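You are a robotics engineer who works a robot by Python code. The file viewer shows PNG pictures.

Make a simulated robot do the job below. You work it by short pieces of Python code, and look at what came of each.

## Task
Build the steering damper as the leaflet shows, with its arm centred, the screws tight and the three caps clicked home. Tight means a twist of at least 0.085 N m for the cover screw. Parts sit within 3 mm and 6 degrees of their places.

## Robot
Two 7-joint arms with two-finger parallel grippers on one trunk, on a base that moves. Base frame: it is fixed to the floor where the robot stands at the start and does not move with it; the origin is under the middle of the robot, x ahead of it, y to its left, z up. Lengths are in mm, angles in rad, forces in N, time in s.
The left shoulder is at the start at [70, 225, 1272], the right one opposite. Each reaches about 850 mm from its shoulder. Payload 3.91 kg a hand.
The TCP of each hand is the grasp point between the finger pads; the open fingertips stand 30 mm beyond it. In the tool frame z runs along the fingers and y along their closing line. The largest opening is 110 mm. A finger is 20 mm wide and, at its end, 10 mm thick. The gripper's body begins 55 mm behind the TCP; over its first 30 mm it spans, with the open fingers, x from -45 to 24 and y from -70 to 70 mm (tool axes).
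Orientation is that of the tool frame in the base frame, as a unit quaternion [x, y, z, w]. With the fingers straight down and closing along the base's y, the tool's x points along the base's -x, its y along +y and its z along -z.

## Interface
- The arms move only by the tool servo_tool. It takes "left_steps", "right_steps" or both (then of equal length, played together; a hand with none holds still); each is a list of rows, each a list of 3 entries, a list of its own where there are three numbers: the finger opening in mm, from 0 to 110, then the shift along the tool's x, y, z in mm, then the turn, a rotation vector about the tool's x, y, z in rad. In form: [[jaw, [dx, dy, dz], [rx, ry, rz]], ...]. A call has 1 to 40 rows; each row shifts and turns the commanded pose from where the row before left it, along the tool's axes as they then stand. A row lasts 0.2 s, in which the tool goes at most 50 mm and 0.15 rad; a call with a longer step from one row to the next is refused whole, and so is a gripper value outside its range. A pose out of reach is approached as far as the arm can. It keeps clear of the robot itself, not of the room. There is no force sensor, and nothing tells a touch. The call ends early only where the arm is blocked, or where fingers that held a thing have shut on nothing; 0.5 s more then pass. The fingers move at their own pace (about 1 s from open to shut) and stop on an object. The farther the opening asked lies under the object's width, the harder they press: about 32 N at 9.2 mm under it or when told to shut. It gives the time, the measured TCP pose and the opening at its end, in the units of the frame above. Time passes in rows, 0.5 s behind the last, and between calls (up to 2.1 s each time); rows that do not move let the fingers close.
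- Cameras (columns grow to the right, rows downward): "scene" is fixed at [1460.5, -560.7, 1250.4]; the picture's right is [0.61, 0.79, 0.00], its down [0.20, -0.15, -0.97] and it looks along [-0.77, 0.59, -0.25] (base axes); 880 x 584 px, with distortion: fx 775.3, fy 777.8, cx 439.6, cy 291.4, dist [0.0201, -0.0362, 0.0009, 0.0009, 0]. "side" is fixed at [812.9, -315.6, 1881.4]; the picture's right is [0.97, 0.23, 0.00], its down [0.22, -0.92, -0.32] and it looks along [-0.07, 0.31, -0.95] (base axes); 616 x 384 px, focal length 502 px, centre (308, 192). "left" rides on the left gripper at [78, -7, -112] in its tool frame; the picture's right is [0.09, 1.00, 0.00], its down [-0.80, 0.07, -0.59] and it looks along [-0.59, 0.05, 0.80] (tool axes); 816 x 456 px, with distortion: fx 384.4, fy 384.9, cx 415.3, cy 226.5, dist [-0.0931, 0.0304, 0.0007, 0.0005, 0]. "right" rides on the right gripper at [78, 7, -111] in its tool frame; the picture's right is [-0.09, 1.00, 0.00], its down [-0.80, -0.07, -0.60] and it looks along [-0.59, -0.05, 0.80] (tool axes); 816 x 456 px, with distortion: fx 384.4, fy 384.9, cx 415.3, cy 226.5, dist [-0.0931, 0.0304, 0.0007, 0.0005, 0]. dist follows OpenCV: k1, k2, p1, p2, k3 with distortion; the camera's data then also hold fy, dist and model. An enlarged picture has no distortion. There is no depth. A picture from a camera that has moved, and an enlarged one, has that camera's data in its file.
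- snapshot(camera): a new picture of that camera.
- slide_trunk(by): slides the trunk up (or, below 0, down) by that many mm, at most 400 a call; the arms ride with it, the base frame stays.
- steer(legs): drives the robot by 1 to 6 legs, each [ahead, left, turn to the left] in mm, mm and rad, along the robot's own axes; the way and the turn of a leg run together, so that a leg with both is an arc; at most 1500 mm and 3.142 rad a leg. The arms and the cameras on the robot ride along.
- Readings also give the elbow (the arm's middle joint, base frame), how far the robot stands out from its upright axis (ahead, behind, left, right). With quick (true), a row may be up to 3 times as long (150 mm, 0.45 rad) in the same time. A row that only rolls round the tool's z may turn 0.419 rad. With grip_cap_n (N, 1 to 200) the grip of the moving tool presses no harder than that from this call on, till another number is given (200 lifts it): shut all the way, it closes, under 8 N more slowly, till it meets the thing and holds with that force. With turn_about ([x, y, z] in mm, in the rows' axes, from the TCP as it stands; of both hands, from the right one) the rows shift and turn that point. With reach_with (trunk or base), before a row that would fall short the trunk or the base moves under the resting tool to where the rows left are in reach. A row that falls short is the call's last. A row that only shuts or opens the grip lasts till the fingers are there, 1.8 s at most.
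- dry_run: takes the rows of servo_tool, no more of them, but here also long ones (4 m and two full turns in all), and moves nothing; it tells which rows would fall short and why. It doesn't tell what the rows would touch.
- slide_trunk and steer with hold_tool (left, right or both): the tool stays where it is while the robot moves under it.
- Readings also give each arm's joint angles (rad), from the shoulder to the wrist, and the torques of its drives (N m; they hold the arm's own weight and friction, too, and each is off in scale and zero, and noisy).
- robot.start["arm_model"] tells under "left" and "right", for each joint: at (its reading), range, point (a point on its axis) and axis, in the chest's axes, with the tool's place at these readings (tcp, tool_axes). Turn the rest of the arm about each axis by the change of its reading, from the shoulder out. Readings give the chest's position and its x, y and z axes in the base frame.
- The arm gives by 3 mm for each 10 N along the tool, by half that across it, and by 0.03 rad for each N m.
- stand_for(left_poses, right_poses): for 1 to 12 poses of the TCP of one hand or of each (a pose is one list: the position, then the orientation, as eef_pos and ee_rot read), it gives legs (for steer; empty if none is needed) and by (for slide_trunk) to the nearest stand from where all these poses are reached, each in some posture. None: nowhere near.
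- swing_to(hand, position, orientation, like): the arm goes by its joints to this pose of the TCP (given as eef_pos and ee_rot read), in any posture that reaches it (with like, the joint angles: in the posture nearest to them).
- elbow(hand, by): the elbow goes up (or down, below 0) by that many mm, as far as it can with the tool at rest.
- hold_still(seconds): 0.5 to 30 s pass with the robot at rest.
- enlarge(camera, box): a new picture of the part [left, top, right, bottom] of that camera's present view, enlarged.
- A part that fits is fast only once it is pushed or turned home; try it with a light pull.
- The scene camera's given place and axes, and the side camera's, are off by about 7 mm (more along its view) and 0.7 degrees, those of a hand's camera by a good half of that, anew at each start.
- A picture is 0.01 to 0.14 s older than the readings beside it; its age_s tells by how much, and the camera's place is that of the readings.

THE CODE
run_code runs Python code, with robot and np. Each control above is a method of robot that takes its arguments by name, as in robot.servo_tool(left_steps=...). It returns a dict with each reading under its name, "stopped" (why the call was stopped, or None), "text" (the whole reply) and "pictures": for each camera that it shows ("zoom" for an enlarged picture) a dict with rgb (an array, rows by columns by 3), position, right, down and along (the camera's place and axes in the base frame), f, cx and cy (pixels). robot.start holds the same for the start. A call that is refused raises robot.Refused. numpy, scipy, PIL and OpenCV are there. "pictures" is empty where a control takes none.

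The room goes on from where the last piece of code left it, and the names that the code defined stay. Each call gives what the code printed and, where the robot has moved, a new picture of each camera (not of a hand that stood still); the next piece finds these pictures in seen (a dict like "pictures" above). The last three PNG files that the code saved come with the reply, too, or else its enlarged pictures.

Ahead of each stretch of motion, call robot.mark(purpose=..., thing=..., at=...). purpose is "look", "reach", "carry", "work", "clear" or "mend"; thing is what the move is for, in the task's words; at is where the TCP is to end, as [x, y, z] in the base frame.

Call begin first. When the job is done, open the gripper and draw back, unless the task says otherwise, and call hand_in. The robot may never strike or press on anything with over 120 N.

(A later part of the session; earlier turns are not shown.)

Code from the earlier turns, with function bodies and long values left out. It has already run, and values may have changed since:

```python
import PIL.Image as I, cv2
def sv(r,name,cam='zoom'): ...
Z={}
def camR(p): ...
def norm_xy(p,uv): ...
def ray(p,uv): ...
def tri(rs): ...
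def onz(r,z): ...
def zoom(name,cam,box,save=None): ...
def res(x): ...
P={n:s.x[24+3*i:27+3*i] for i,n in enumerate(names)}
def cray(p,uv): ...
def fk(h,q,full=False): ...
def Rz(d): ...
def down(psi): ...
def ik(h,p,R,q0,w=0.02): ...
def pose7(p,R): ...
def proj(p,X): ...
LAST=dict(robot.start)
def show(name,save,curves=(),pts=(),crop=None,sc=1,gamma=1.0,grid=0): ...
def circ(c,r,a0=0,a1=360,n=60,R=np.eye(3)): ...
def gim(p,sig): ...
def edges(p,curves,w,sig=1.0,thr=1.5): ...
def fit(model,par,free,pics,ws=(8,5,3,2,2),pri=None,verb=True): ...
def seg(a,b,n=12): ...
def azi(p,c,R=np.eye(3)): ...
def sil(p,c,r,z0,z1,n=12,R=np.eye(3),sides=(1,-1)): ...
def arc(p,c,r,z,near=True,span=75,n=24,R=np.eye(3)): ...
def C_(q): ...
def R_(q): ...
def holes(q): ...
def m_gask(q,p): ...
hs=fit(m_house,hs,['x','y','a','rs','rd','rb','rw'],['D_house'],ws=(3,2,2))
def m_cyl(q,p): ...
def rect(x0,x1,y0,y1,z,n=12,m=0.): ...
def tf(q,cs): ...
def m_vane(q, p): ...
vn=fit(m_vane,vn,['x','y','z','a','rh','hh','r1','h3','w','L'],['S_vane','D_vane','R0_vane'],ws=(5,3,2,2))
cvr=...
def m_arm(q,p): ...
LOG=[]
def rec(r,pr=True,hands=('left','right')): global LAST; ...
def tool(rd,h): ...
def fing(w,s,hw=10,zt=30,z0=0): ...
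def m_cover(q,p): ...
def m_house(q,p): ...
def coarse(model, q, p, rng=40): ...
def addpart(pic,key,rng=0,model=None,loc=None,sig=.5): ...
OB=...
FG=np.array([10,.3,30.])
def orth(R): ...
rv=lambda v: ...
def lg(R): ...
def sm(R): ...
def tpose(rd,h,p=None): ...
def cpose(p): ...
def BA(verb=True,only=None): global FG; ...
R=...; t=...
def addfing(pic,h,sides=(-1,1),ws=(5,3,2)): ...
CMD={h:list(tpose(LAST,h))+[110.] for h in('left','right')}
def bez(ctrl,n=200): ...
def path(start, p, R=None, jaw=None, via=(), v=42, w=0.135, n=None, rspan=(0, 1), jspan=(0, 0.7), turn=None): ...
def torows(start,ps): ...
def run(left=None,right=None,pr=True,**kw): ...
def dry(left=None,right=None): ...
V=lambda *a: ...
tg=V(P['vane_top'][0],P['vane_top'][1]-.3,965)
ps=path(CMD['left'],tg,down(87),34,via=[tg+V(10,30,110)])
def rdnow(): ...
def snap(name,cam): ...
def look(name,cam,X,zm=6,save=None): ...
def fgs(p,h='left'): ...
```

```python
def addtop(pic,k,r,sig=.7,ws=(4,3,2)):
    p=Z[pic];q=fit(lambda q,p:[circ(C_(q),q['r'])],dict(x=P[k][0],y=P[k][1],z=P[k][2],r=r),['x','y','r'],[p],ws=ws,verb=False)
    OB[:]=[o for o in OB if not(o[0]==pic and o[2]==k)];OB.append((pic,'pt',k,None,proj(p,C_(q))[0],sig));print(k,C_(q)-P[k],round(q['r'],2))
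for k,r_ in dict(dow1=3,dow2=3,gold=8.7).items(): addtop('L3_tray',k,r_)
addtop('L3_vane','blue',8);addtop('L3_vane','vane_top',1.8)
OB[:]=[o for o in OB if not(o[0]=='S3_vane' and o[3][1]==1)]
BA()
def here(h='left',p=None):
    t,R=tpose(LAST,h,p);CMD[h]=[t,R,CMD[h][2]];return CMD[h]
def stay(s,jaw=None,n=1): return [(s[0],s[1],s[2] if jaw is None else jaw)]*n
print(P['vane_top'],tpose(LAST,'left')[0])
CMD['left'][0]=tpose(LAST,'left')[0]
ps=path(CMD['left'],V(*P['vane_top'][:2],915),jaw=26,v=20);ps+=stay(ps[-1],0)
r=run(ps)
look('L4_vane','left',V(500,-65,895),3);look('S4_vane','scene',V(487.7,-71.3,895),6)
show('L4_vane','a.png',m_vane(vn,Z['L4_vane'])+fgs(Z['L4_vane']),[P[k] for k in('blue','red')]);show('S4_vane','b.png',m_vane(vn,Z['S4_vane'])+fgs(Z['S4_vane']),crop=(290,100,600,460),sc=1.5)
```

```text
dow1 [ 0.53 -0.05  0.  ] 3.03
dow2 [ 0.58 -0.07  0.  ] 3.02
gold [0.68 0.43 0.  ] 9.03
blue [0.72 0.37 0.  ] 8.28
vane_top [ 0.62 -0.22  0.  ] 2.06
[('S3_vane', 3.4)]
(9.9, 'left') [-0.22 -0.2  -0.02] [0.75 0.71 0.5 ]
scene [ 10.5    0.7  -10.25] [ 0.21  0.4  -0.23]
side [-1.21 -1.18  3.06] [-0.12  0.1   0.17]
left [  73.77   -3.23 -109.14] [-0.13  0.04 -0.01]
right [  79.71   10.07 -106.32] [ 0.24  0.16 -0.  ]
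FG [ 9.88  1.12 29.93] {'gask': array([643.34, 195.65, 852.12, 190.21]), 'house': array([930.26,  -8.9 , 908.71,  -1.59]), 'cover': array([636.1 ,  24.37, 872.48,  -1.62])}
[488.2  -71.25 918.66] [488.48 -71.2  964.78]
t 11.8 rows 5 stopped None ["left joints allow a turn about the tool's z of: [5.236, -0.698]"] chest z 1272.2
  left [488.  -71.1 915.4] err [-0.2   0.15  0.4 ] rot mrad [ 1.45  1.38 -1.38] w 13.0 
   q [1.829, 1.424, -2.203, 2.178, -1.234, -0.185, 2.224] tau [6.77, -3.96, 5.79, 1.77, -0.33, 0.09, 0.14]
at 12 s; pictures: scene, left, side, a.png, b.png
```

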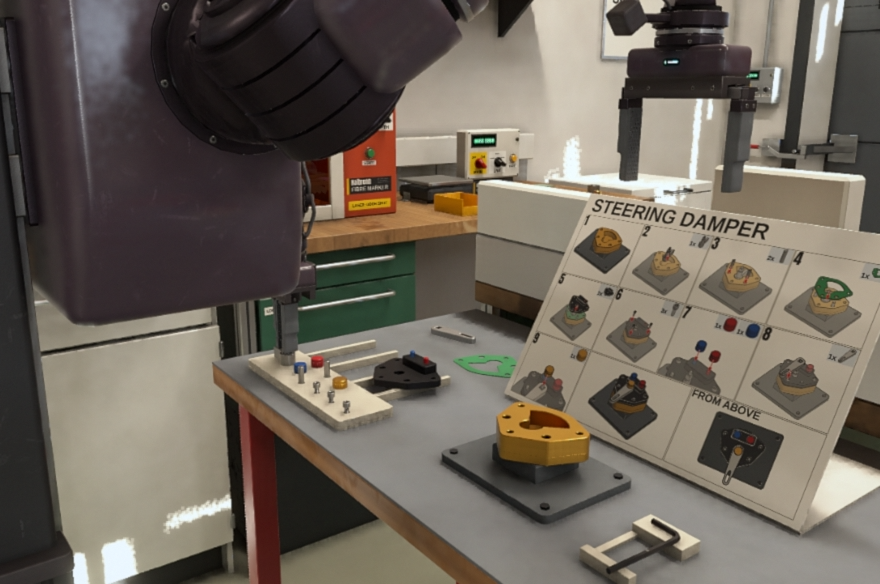

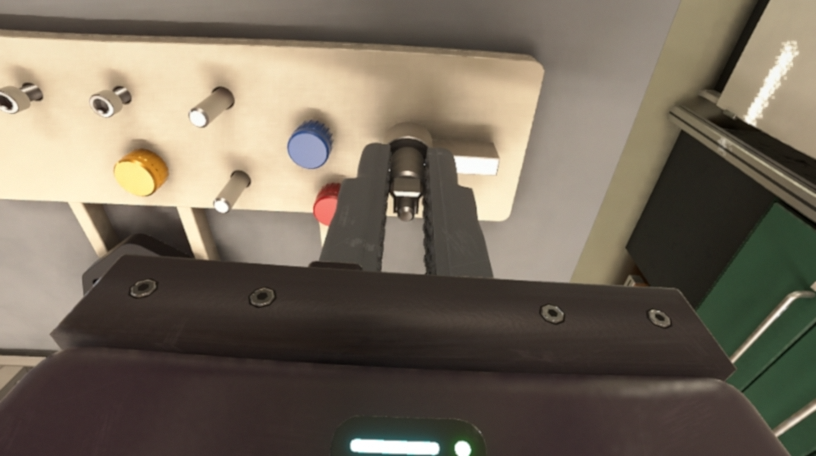

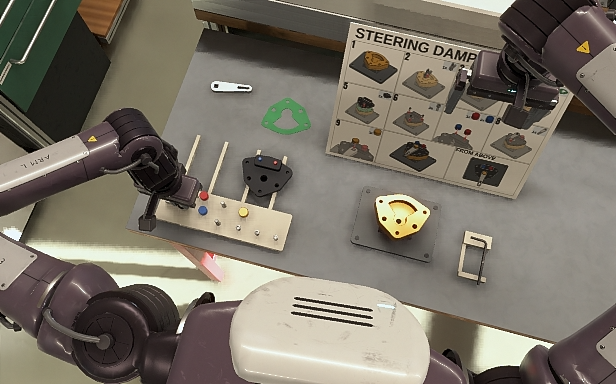

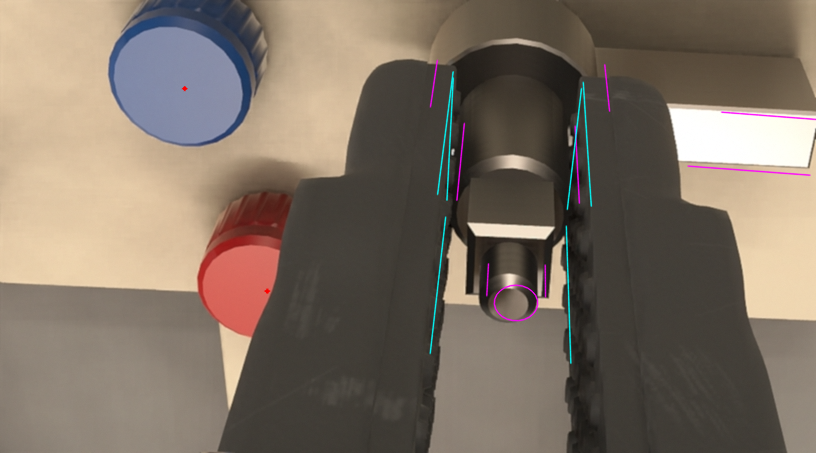

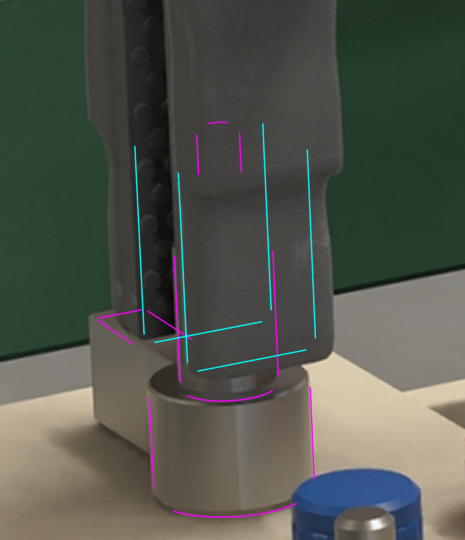

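```python
H=lambda x=0,y=0,z=0:C_(hs)+Rz(hs['a'])@V(x,y,z)
robot.mark(purpose='carry',thing='vane shaft',at=[930.3,-8.9,943])
s0=CMD['left'];tg=H(0,0,66)
ps=path(s0,tg,down(-1.8),via=[s0[0]+V(0,0,45),s0[0]+V(0,0,80),s0[0]+V(60,10,100),tg+V(-30,-3,35)],rspan=(.2,.95),v=40)
print(np.array([p[0] for p in ps])[:5])
r=run(ps)
look('L5_house','left',H(),2);look('S5_house','scene',H(0,0,15),6)
t,R=tpose(LAST,'left',Z['L5_house']);c=t+R@V(0,0,51.5);vn.update(x=c[0],y=c[1],z=c[2],a=-1.6)
show('L5_house','a.png',m_vane(vn,Z['L5_house'])+m_house(hs,0));show('S5_house','b.png',m_vane(vn,Z['S5_house'])+fgs(Z['S5_house'])+m_house(hs,0))
```

```text
[[ 488.2   -71.25  919.22]
 [ 488.22  -71.25  931.88]
 [ 488.62  -71.18  952.98]
 [ 493.51  -70.37  981.94]
 [ 520.48  -66.04 1001.83]]
t 15.1 rows 19 stopped stopped in row 14 (left hand): the held thing left the tool; the commanded pose is now the measured one ["left joints allow a turn about the tool's z of: [5.411, -0.873]", 'stopped in row 14 (left hand): the held thing left the tool; the commanded pose is now the measured one'] chest z 1271.2
  left [ 807.4  -25.6 1008.2] err [-122.86  -16.7    33.49] rot mrad [  6.09   1.92 481.12] w 0.1 
   q [1.939, 0.269, -1.936, 1.99, -1.192, 0.211, 2.143] tau [12.28, 2.49, 6.23, -1.47, -0.02, 0.04, 0.13]
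at 15 s; pictures: scene, left, side, a.png, b.png
```

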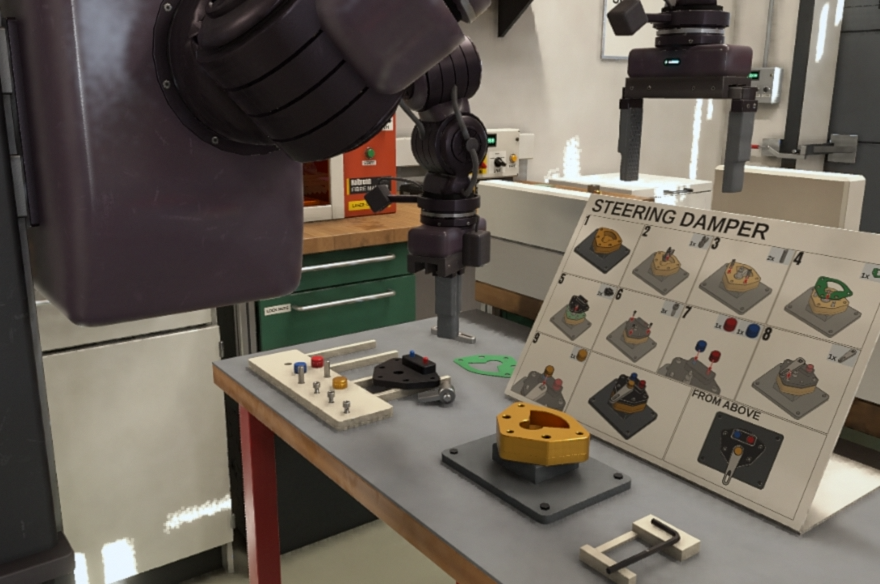

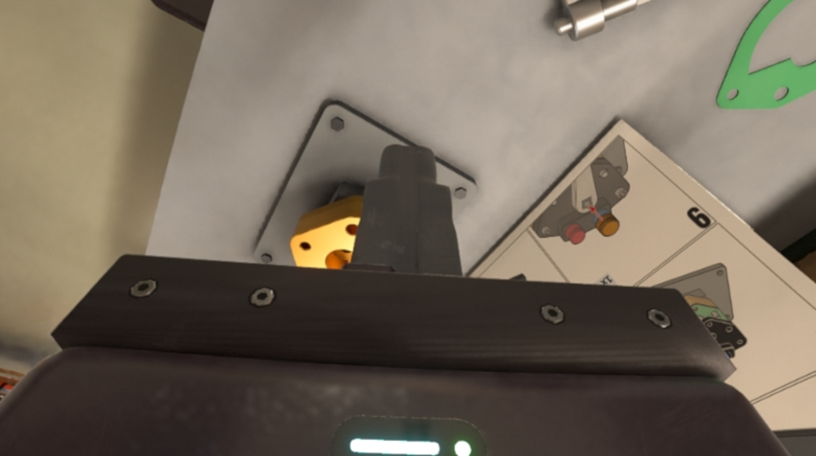

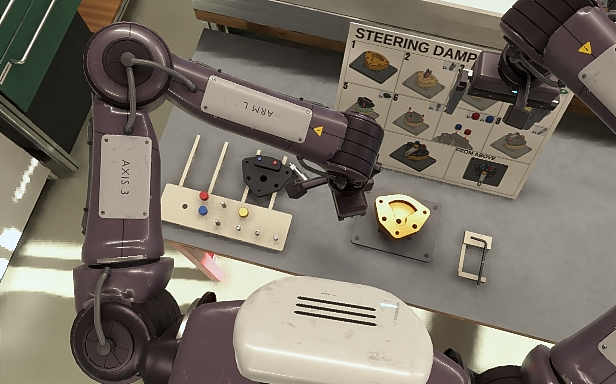

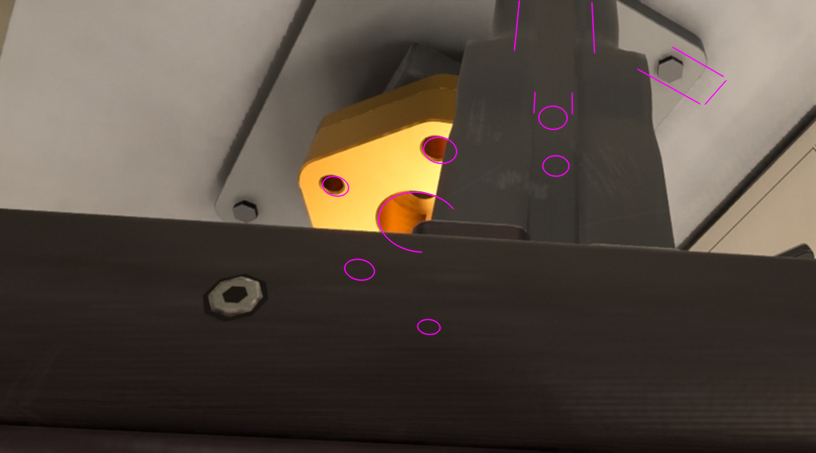

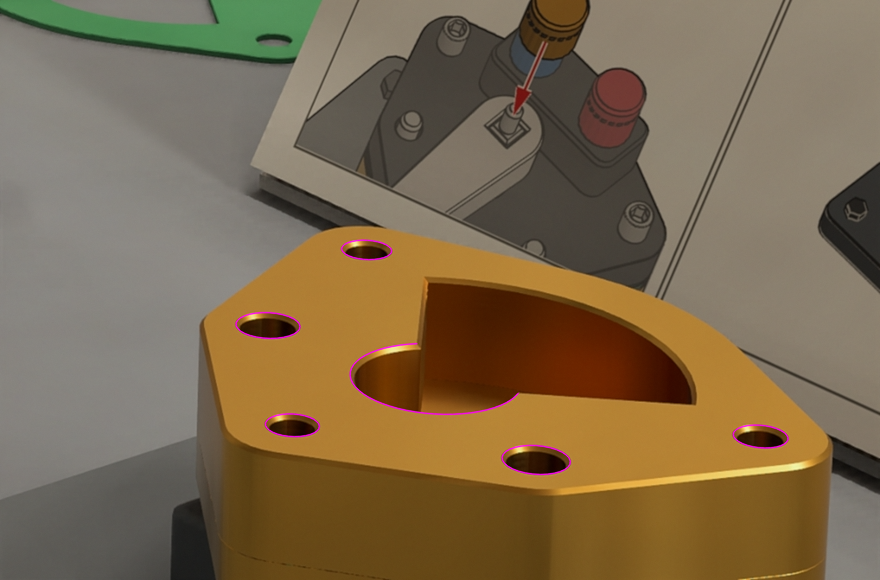

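```python
here('left',Z['L5_house'])
look('S5_vane','scene',V(700,30,865),6);look('D5_vane','side',V(700,30,865),6);look('L5_vane','left',V(720,40,865),4)
look('S5_screws','scene',V(650,-86,872),6);look('D5_tray','side',V(590,-70,872),4);look('S5_caps','scene',V(530,-66,875),6)
show('S5_vane','a.png',m_cover(cvr,0),gamma=.7)
a=show('D5_vane',None,m_cover(cvr,0),gamma=.7,sc=1.5);b=show('D5_tray',None,pts=[P[k] for k in('red','blue','gold','dow1','dow2','sc1','sc2','sc3')],sc=1.5)
I.fromarray(np.vstack([a,b])).save('b.png')
show('L5_vane','c.png')
```

```text
at 15 s; pictures: a.png, b.png, c.png
```

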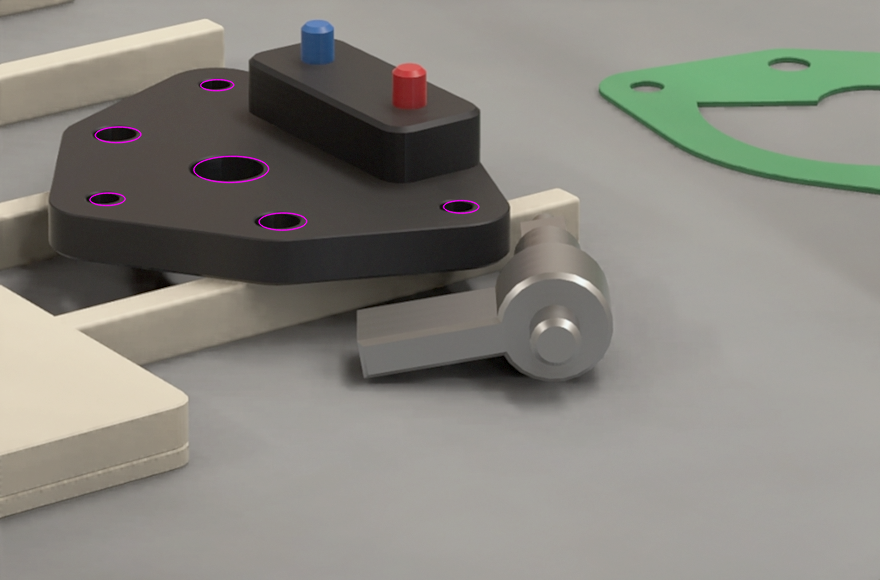

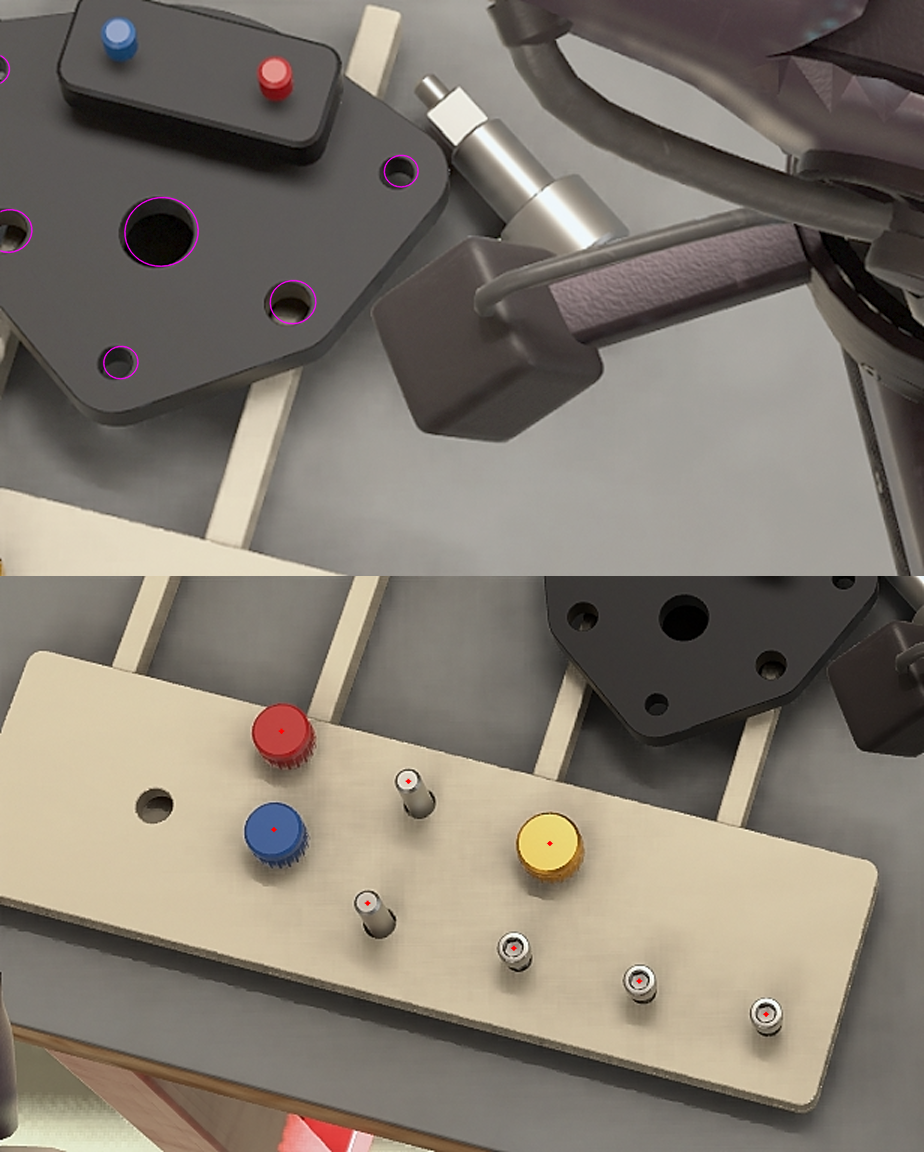

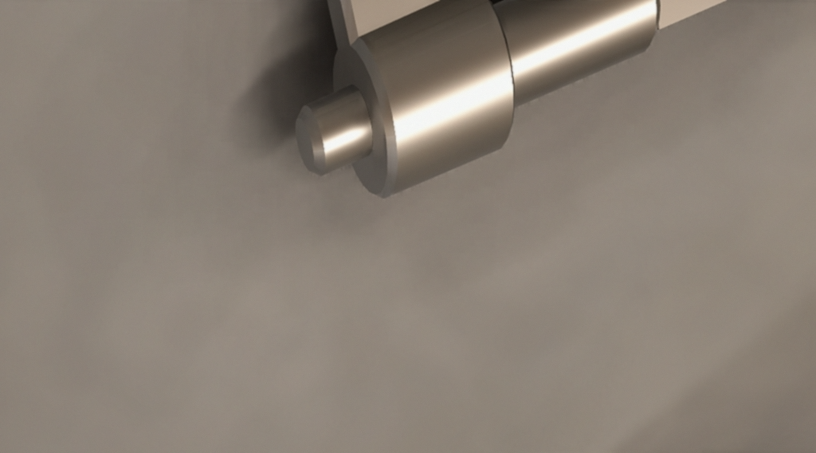

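```python
def R_(q): return rv(np.radians([q.get('tx',0),q.get('ty',0),q.get('tz',0)]))@q.get('B',np.eye(3))@rv([0,0,np.radians(q.get('a',0))])
def lying(az):  # local z (axis) along azimuth az, local y (vane) at az+90
    z=Rz(az)@V(1,0,0);y=Rz(az)@V(0,1,0);return np.c_[np.cross(y,z),y,z]
def box(x0,x1,y0,y1,z0,z1): return rect(x0,x1,y0,y1,z0,2)+rect(x0,x1,y0,y1,z1,2)+[seg((x,y,z0),(x,y,z1),2) for x in(x0,x1) for y in(y0,y1)]
def w_vane(q,p):
    c=C_(q);R=R_(q);cs=[]
    for r,a,b in((q.get('r0',5),-q.get('h0',8),0),(11.5,0,16),(7,16,37),(3,47.5,55.5)):
        cs+=sil(p,c,r,a,b,2,R)+[circ(c+R@[0,0,z],r,R=R) for z in(a,b)]
    return cs+tf(q,box(-4.5,4.5,-4.5,4.5,37,47.5)+box(-4,4,11,38.5,0,16))
A=tri([cray(Z['S5_vane'],(555,343)),cray(Z['L5_vane'],(305,142))]);print(A)
print(onz(cray(Z['D5_vane'],(422/1.5,80/1.5)),862.5))
def m_lie(q,p):
    c=C_(q);R=R_(q)
    if p['cam']=='scene': return [circ(c+R@[0,0,-q['h0']],q['r0']-1,R=R),circ(c,10.6,120,420,R=R)]+tf(q,[seg((4,13,0),(4,37,0)),seg((-4,13,0),(-4,37,0)),seg((-4,38.5,0),(4,38.5,0)),seg((-4,20,16),(-4,37,16))])
    if p['cam']=='side': return sil(p,c,7,19,35,R=R)+sil(p,c,3,49,54,R=R)+[arc(p,c,2.2,55.5,True,50,R=R),arc(p,c,11,16,True,50,R=R)]
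    return sil(p,c,q['r0'],-q['h0']+1.2,-3,R=R)+sil(p,c,11.5,1.5,15,R=R)+sil(p,c,7,21,35,R=R)
B=lying(141);c=A[0]+B@V(0,0,8)
vl=dict(x=c[0],y=c[1],z=c[2],B=B,a=-11,tx=0,ty=0,tz=0,h0=8,r0=4.8)
pics=['S5_vane','D5_vane','L5_vane']
vl=fit(m_lie,vl,['x','y','z','tx','ty','tz','h0','r0'],pics,ws=(10,8,5,3,2,2));print(R_(vl))
def sheet(ims,save,cols=2):
    h=max(i.shape[0] for i in ims);w=max(i.shape[1] for i in ims);rows=-(-len(ims)//cols);o=np.zeros((h*rows,w*cols,3),np.uint8)
    for k,i in enumerate(ims): o[k//cols*h:k//cols*h+i.shape[0],k%cols*w:k%cols*w+i.shape[1]]=i
    I.fromarray(o).save(save)
sheet([show(n,None,w_vane(vl,Z[n]),crop=c,sc=s,gamma=.7) for n,c,s in zip(pics,[(330,180,660,400),(230,30,450,190),(260,0,700,240)],[2,3,1.5])],'a.png')
```

```text
(array([731.11,  33.52, 862.57]), [0.817109145504864, 0.8171091455047885])
[680.06  73.84 862.5 ]
{'x': np.float64(723.85), 'y': np.float64(40.16), 'z': np.float64(861.56), 'tx': -2.95, 'ty': 0.23, 'tz': 0.83, 'h0': 7.72, 'r0': 4.78} med 0.33 n 264 / 336
[[ 0.11 -0.61 -0.79]
 [ 0.1  -0.78  0.62]
 [-0.99 -0.15 -0.03]]
at 15 s; pictures: a.png
```

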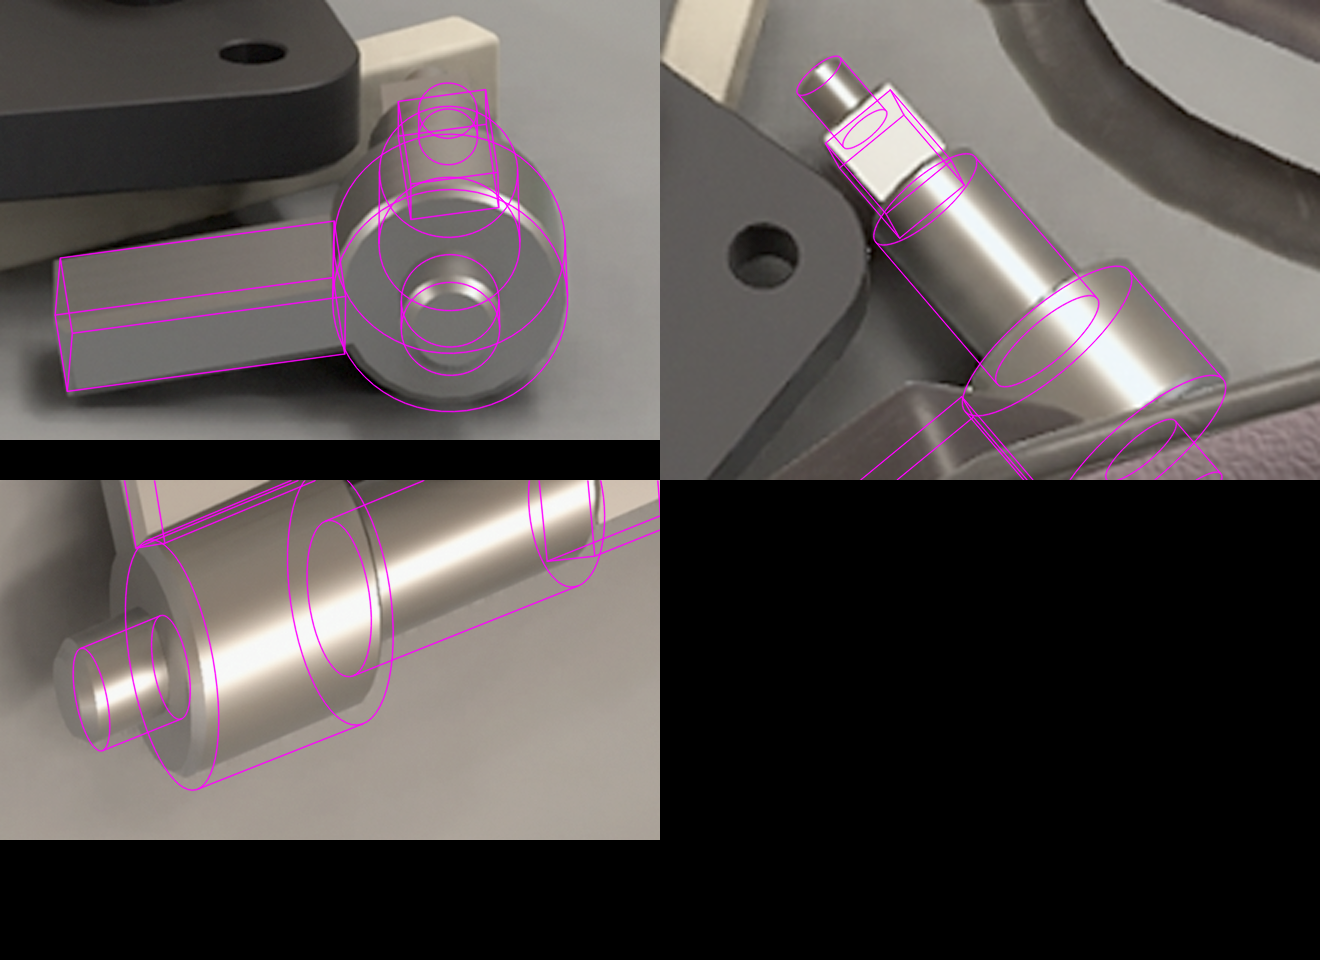

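```python
ZT=851.2
a_=Rz(142)@V(1,0,0);v_=Rz(142)@V(0,1,0);c0=V(724,39.6,862.2)
def pitch(R,d): return R@rv([0,np.radians(d),0])
Rp=pitch(down(-38),-15);print(Rp)
c1=c0-22*v_-12*a_
tip=c1+a_*(37.8+10*np.cos(np.radians(15)))+V(0,0,-3.5-10*np.sin(np.radians(15)));tp=tip-30*Rp[:,2]
Rrel=Rp.T@lying(142);crel=Rp.T@(c1-tp)
Ri=Rz(hs['a'])@Rrel.T;ti=H(0,0,-17)-Ri@crel;print(tp,ti,Ri)
g=c0+7.5*a_+13.7*v_;g[2]=ZT+31.5
p1=path(CMD['left'],g+V(0,0,32),down(-38),60,via=[g+V(10,-5,110)])
dry(p1+[(tp,Rp,20),(tp+V(0,0,80),Rp,20),(ti+V(0,0,60),Ri,20),(ti,Ri,20)])
robot.mark(purpose='mend',thing='vane shaft',at=[float(x) for x in g])
r=run(p1)
look('L6_vane','left',c0+15*a_+8*v_,2.4);look('S6_vane','scene',V(700,30,875),6)
sheet([show(n,None,w_vane(vl,Z[n])+fgs(Z[n])+m_cover(cvr,0),gamma=.7) for n in('L6_vane','S6_vane')],'a.png',1)
```

```text
[[-0.76  0.62  0.2 ]
 [ 0.59  0.79 -0.16]
 [-0.26  0.   -0.97]]
[703.48  83.55 885.09] [907.38  -8.26 946.94] [[ 0.26 -0.03  0.97]
 [-0.01 -1.   -0.03]
 [ 0.97  0.   -0.26]]
dry 14 every row is in reach
t 18.1 rows 10 stopped None ["left joints allow a turn about the tool's z of: [3.84, -2.443]"] chest z 1270.8
  left [706.9  33.5 914.2] err [-2.76  0.08 -0.5 ] rot mrad [-3.19 -3.13 -0.5 ] w 60.4 
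   q [1.866, 0.428, -2.264, 1.852, -0.956, 0.11, 0.698] tau [13.19, 0.79, 5.83, -0.59, -0.03, 0.04, 0.08]
at 18 s; pictures: scene, left, side, a.png
```

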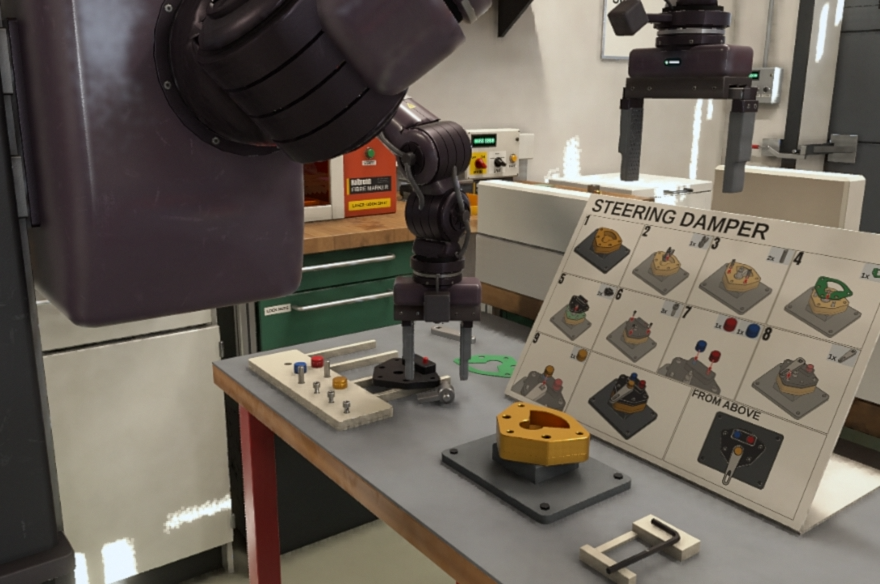

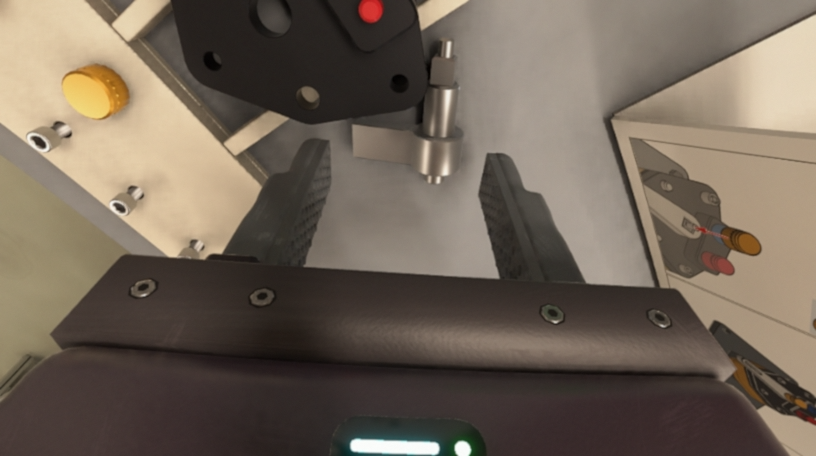

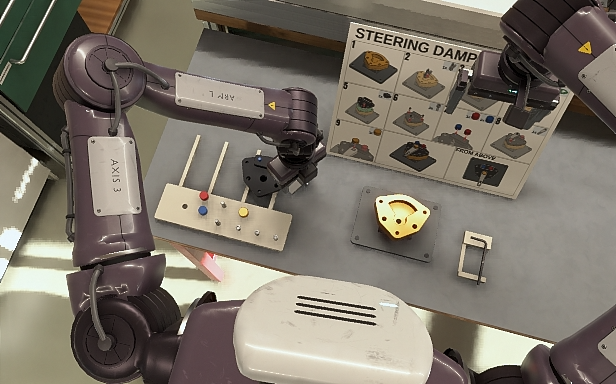

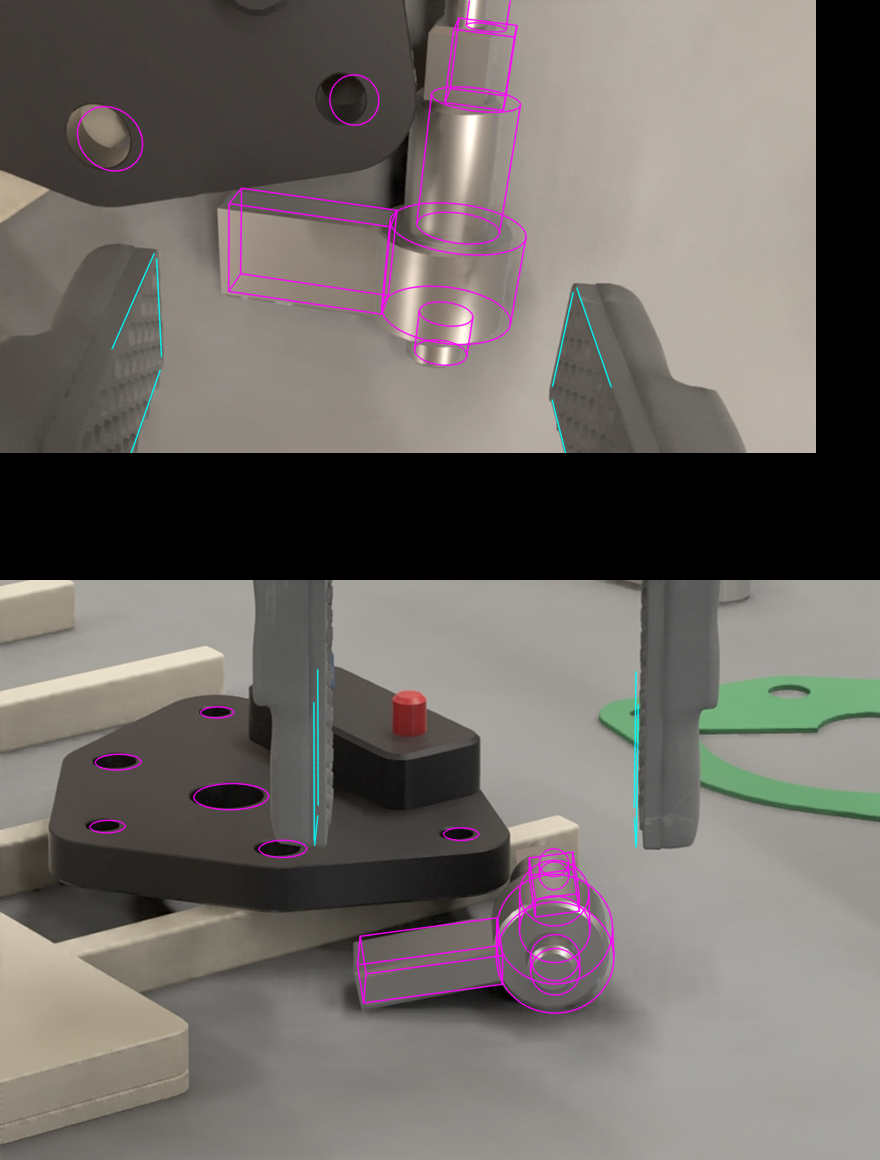

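```python
here('left',Z['L6_vane'])
g2=g+1.2*v_
ps=path(CMD['left'],g2,down(-38),60,v=16);ps+=stay(ps[-1],43)
ps+=path(ps[-1],g2-22*v_-12*a_,via=[g2-11*v_-6*a_+V(0,0,5)],v=12)
r=run(ps)
vl.update(x=c1[0],y=c1[1],z=862.2,tx=0,ty=0,tz=0,a=-10.5,B=lying(142))
look('L7_vane','left',c1+20*a_+8*v_,2.2);look('S7_vane','scene',V(720,40,870),6)
sheet([show(n,None,w_vane(vl,Z[n])+fgs(Z[n])+m_cover(cvr,0),gamma=.7,crop=(0,0,816,453)) for n in('L7_vane','S7_vane')],'a.png',1)
```

```text
t 20.6 rows 6 stopped None ["left joints allow a turn about the tool's z of: [3.84, -2.443]"] chest z 1272.1
  left [732.1  42.  883.1] err [ 0.18 -0.42  0.4 ] rot mrad [ 1.89 -0.65 -0.5 ] w 49.7 
   q [1.735, 0.36, -2.203, 1.735, -0.981, 0.058, 0.679] tau [14.41, 1.07, 6.18, -0.25, -0.02, 0.07, 0.06]
at 21 s; pictures: scene, left, side, a.png
```

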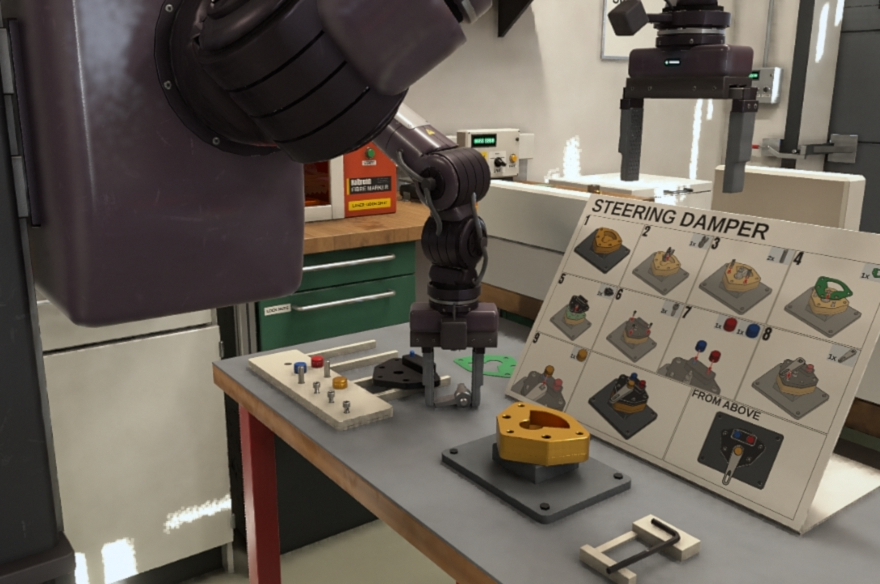

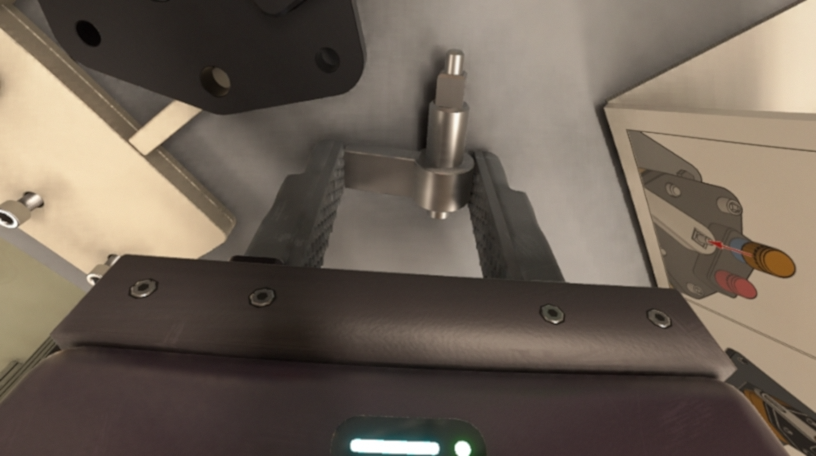

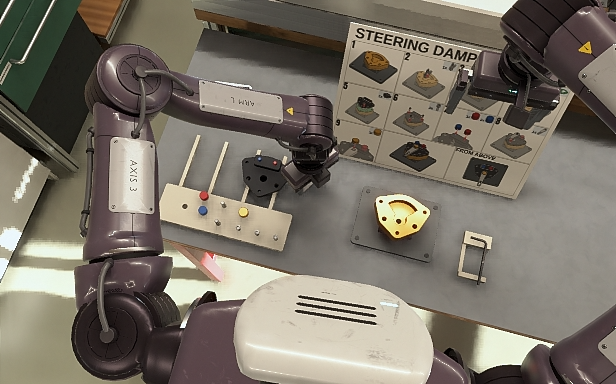

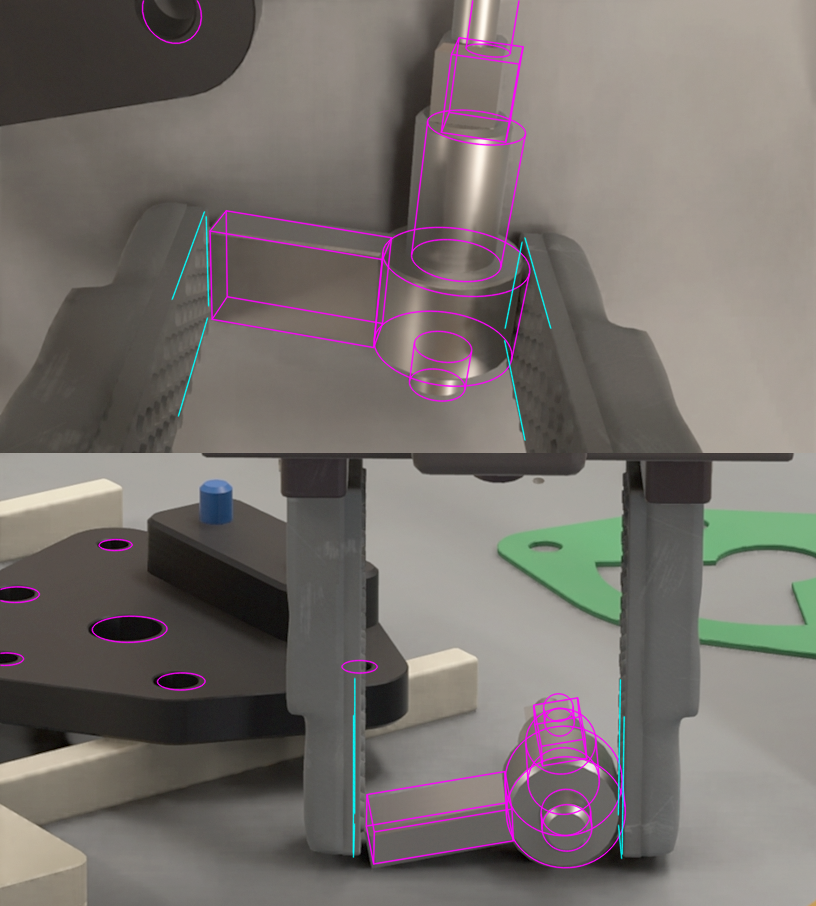

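```python
Rp=pitch(down(-37),-15);tp2=tp+1.0*v_
ps=stay(CMD['left'],58);s0=ps[-1]
ps+=path(s0,tp2-22*Rp[:,2],Rp,22,via=[s0[0]+V(0,0,25)+8*a_,s0[0]+V(0,0,32)+25*a_],v=22,jspan=(.5,1),rspan=(.2,1))
r=run(ps)
def w_vane(q,p):
    c=C_(q);R=R_(q);cs=[]
    for r,a,b in((4.85,-8,0),(11,0,16),(7,16,37),(3,47.5,55.5)):
        cs+=sil(p,c,r,a,b,2,R)+[circ(c+R@[0,0,z],r,R=R) for z in(a,b)]
    return cs+tf(q,box(-4.5,4.5,-4.5,4.5,37,47.5)+box(-4,4,11,38.5,0,16))
vl.update(B=lying(143.3))
look('L8_vane','left',c1+25*a_+8*v_,2.6);look('S8_vane','scene',V(720,60,870),6);look('D8_vane','side',V(720,60,870),6)
sheet([show(n,None,w_vane(vl,Z[n])+fgs(Z[n])+m_cover(cvr,0),gamma=.7,crop=(0,0,816,453)) for n in('L8_vane','S8_vane')],'a.png',1)
```

```text
t 22.7 rows 6 stopped None ["left joints allow a turn about the tool's z of: [3.665, -2.793]"] chest z 1271.8
  left [697.1  85.8 907.2] err [-1.22 -0.39  0.86] rot mrad [ 2.44 -1.06  1.97] w 22.1 
   q [1.737, 0.51, -2.183, 1.546, -0.934, 0.394, 0.415] tau [14.96, 0.39, 6.42, -0.84, 0.22, 0.37, 0.18]
at 23 s; pictures: scene, left, side, a.png
```

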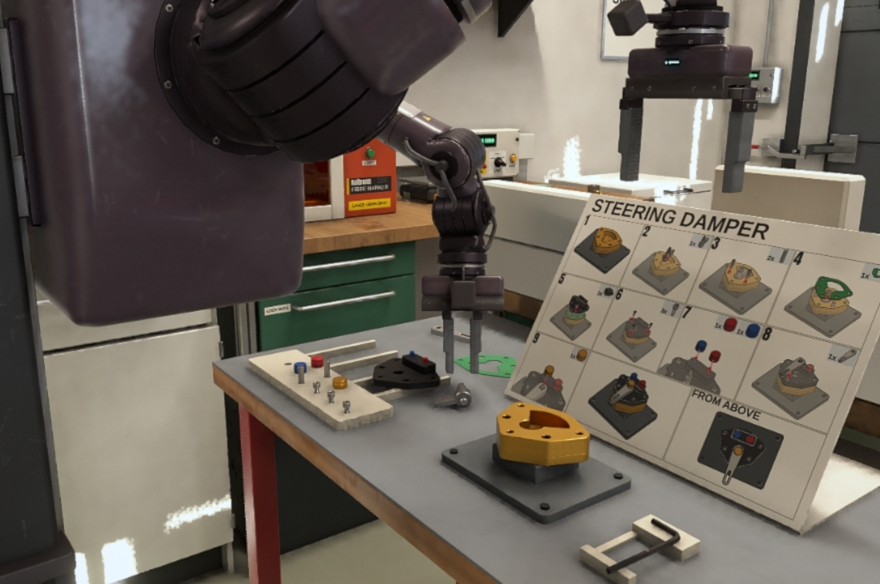

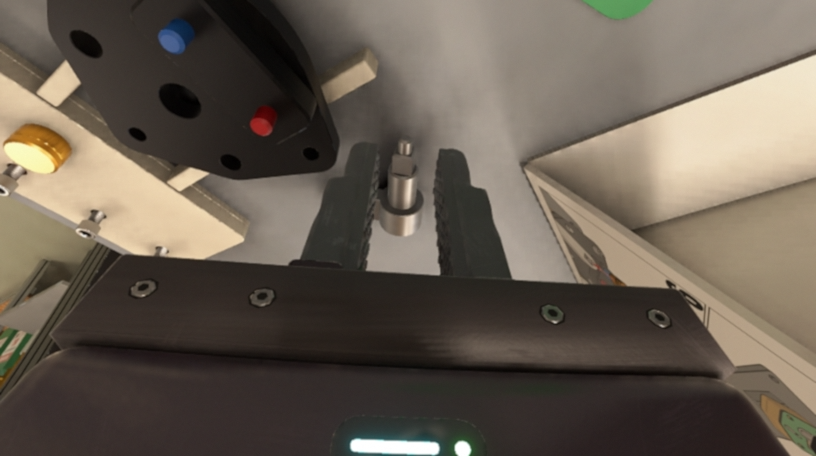

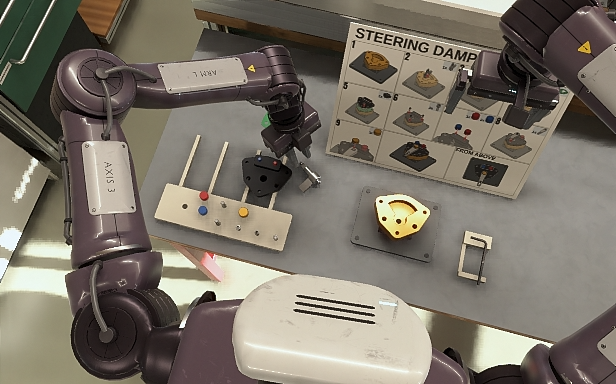

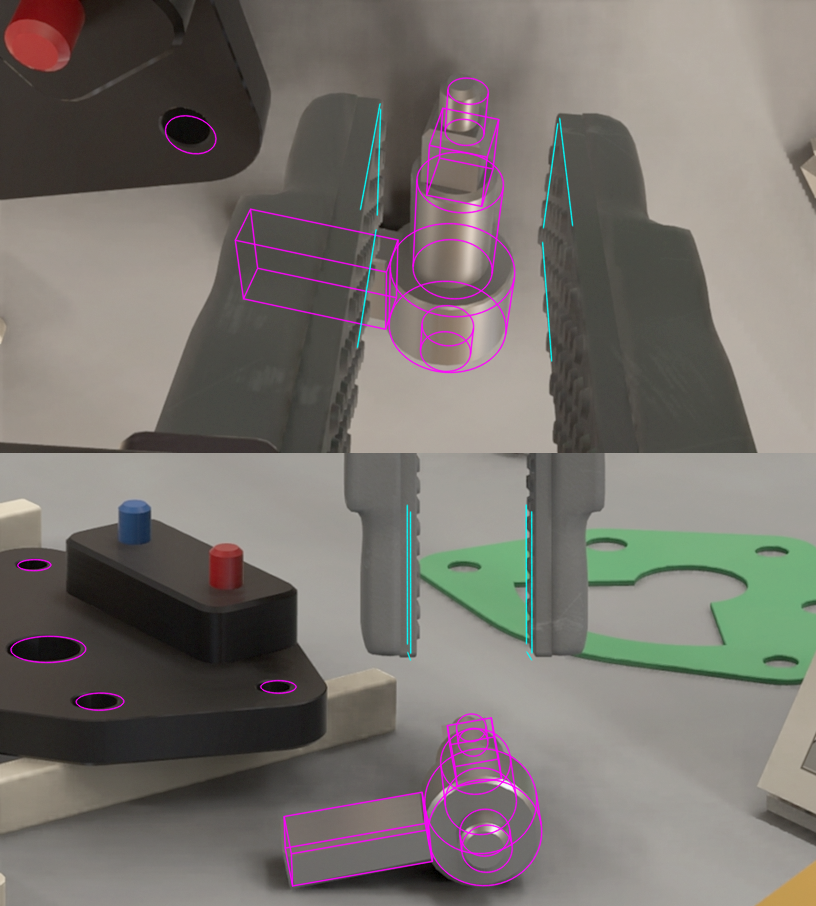

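```python
here('left',Z['L8_vane'])
ps=path(CMD['left'],tp2+0.6*v_+.4*a_+V(0,0,-.3),Rp,18,v=14)
r=run(ps)
look('L9_vane','left',c1+38*a_,4);look('S9_vane','scene',V(720,60,870),6);look('D9_vane','side',V(720,60,870),6)
sheet([show(n,None,w_vane(vl,Z[n])+fgs(Z[n]),gamma=.7,crop=c,sc=s) for n,c,s in(('L9_vane',(150,0,650,453),1.2),('S9_vane',(270,140,620,440),1.8),('D8_vane',(220,80,420,260),3),('D9_vane',(220,80,420,260),3))],'a.png',2)
```

```text
t 23.6 rows 2 stopped None ["left joints allow a turn about the tool's z of: [3.665, -2.793]"] chest z 1272.3
  left [702.4  82.8 885.4] err [0.22 0.27 0.61] rot mrad [ 1.23  5.34 -5.04] w 19.0 
   q [1.705, 0.473, -2.215, 1.52, -0.887, 0.38, 0.424] tau [14.52, 0.77, 6.29, -1.4, 0.08, 0.57, 0.17]
at 24 s; pictures: scene, left, side, a.png
```

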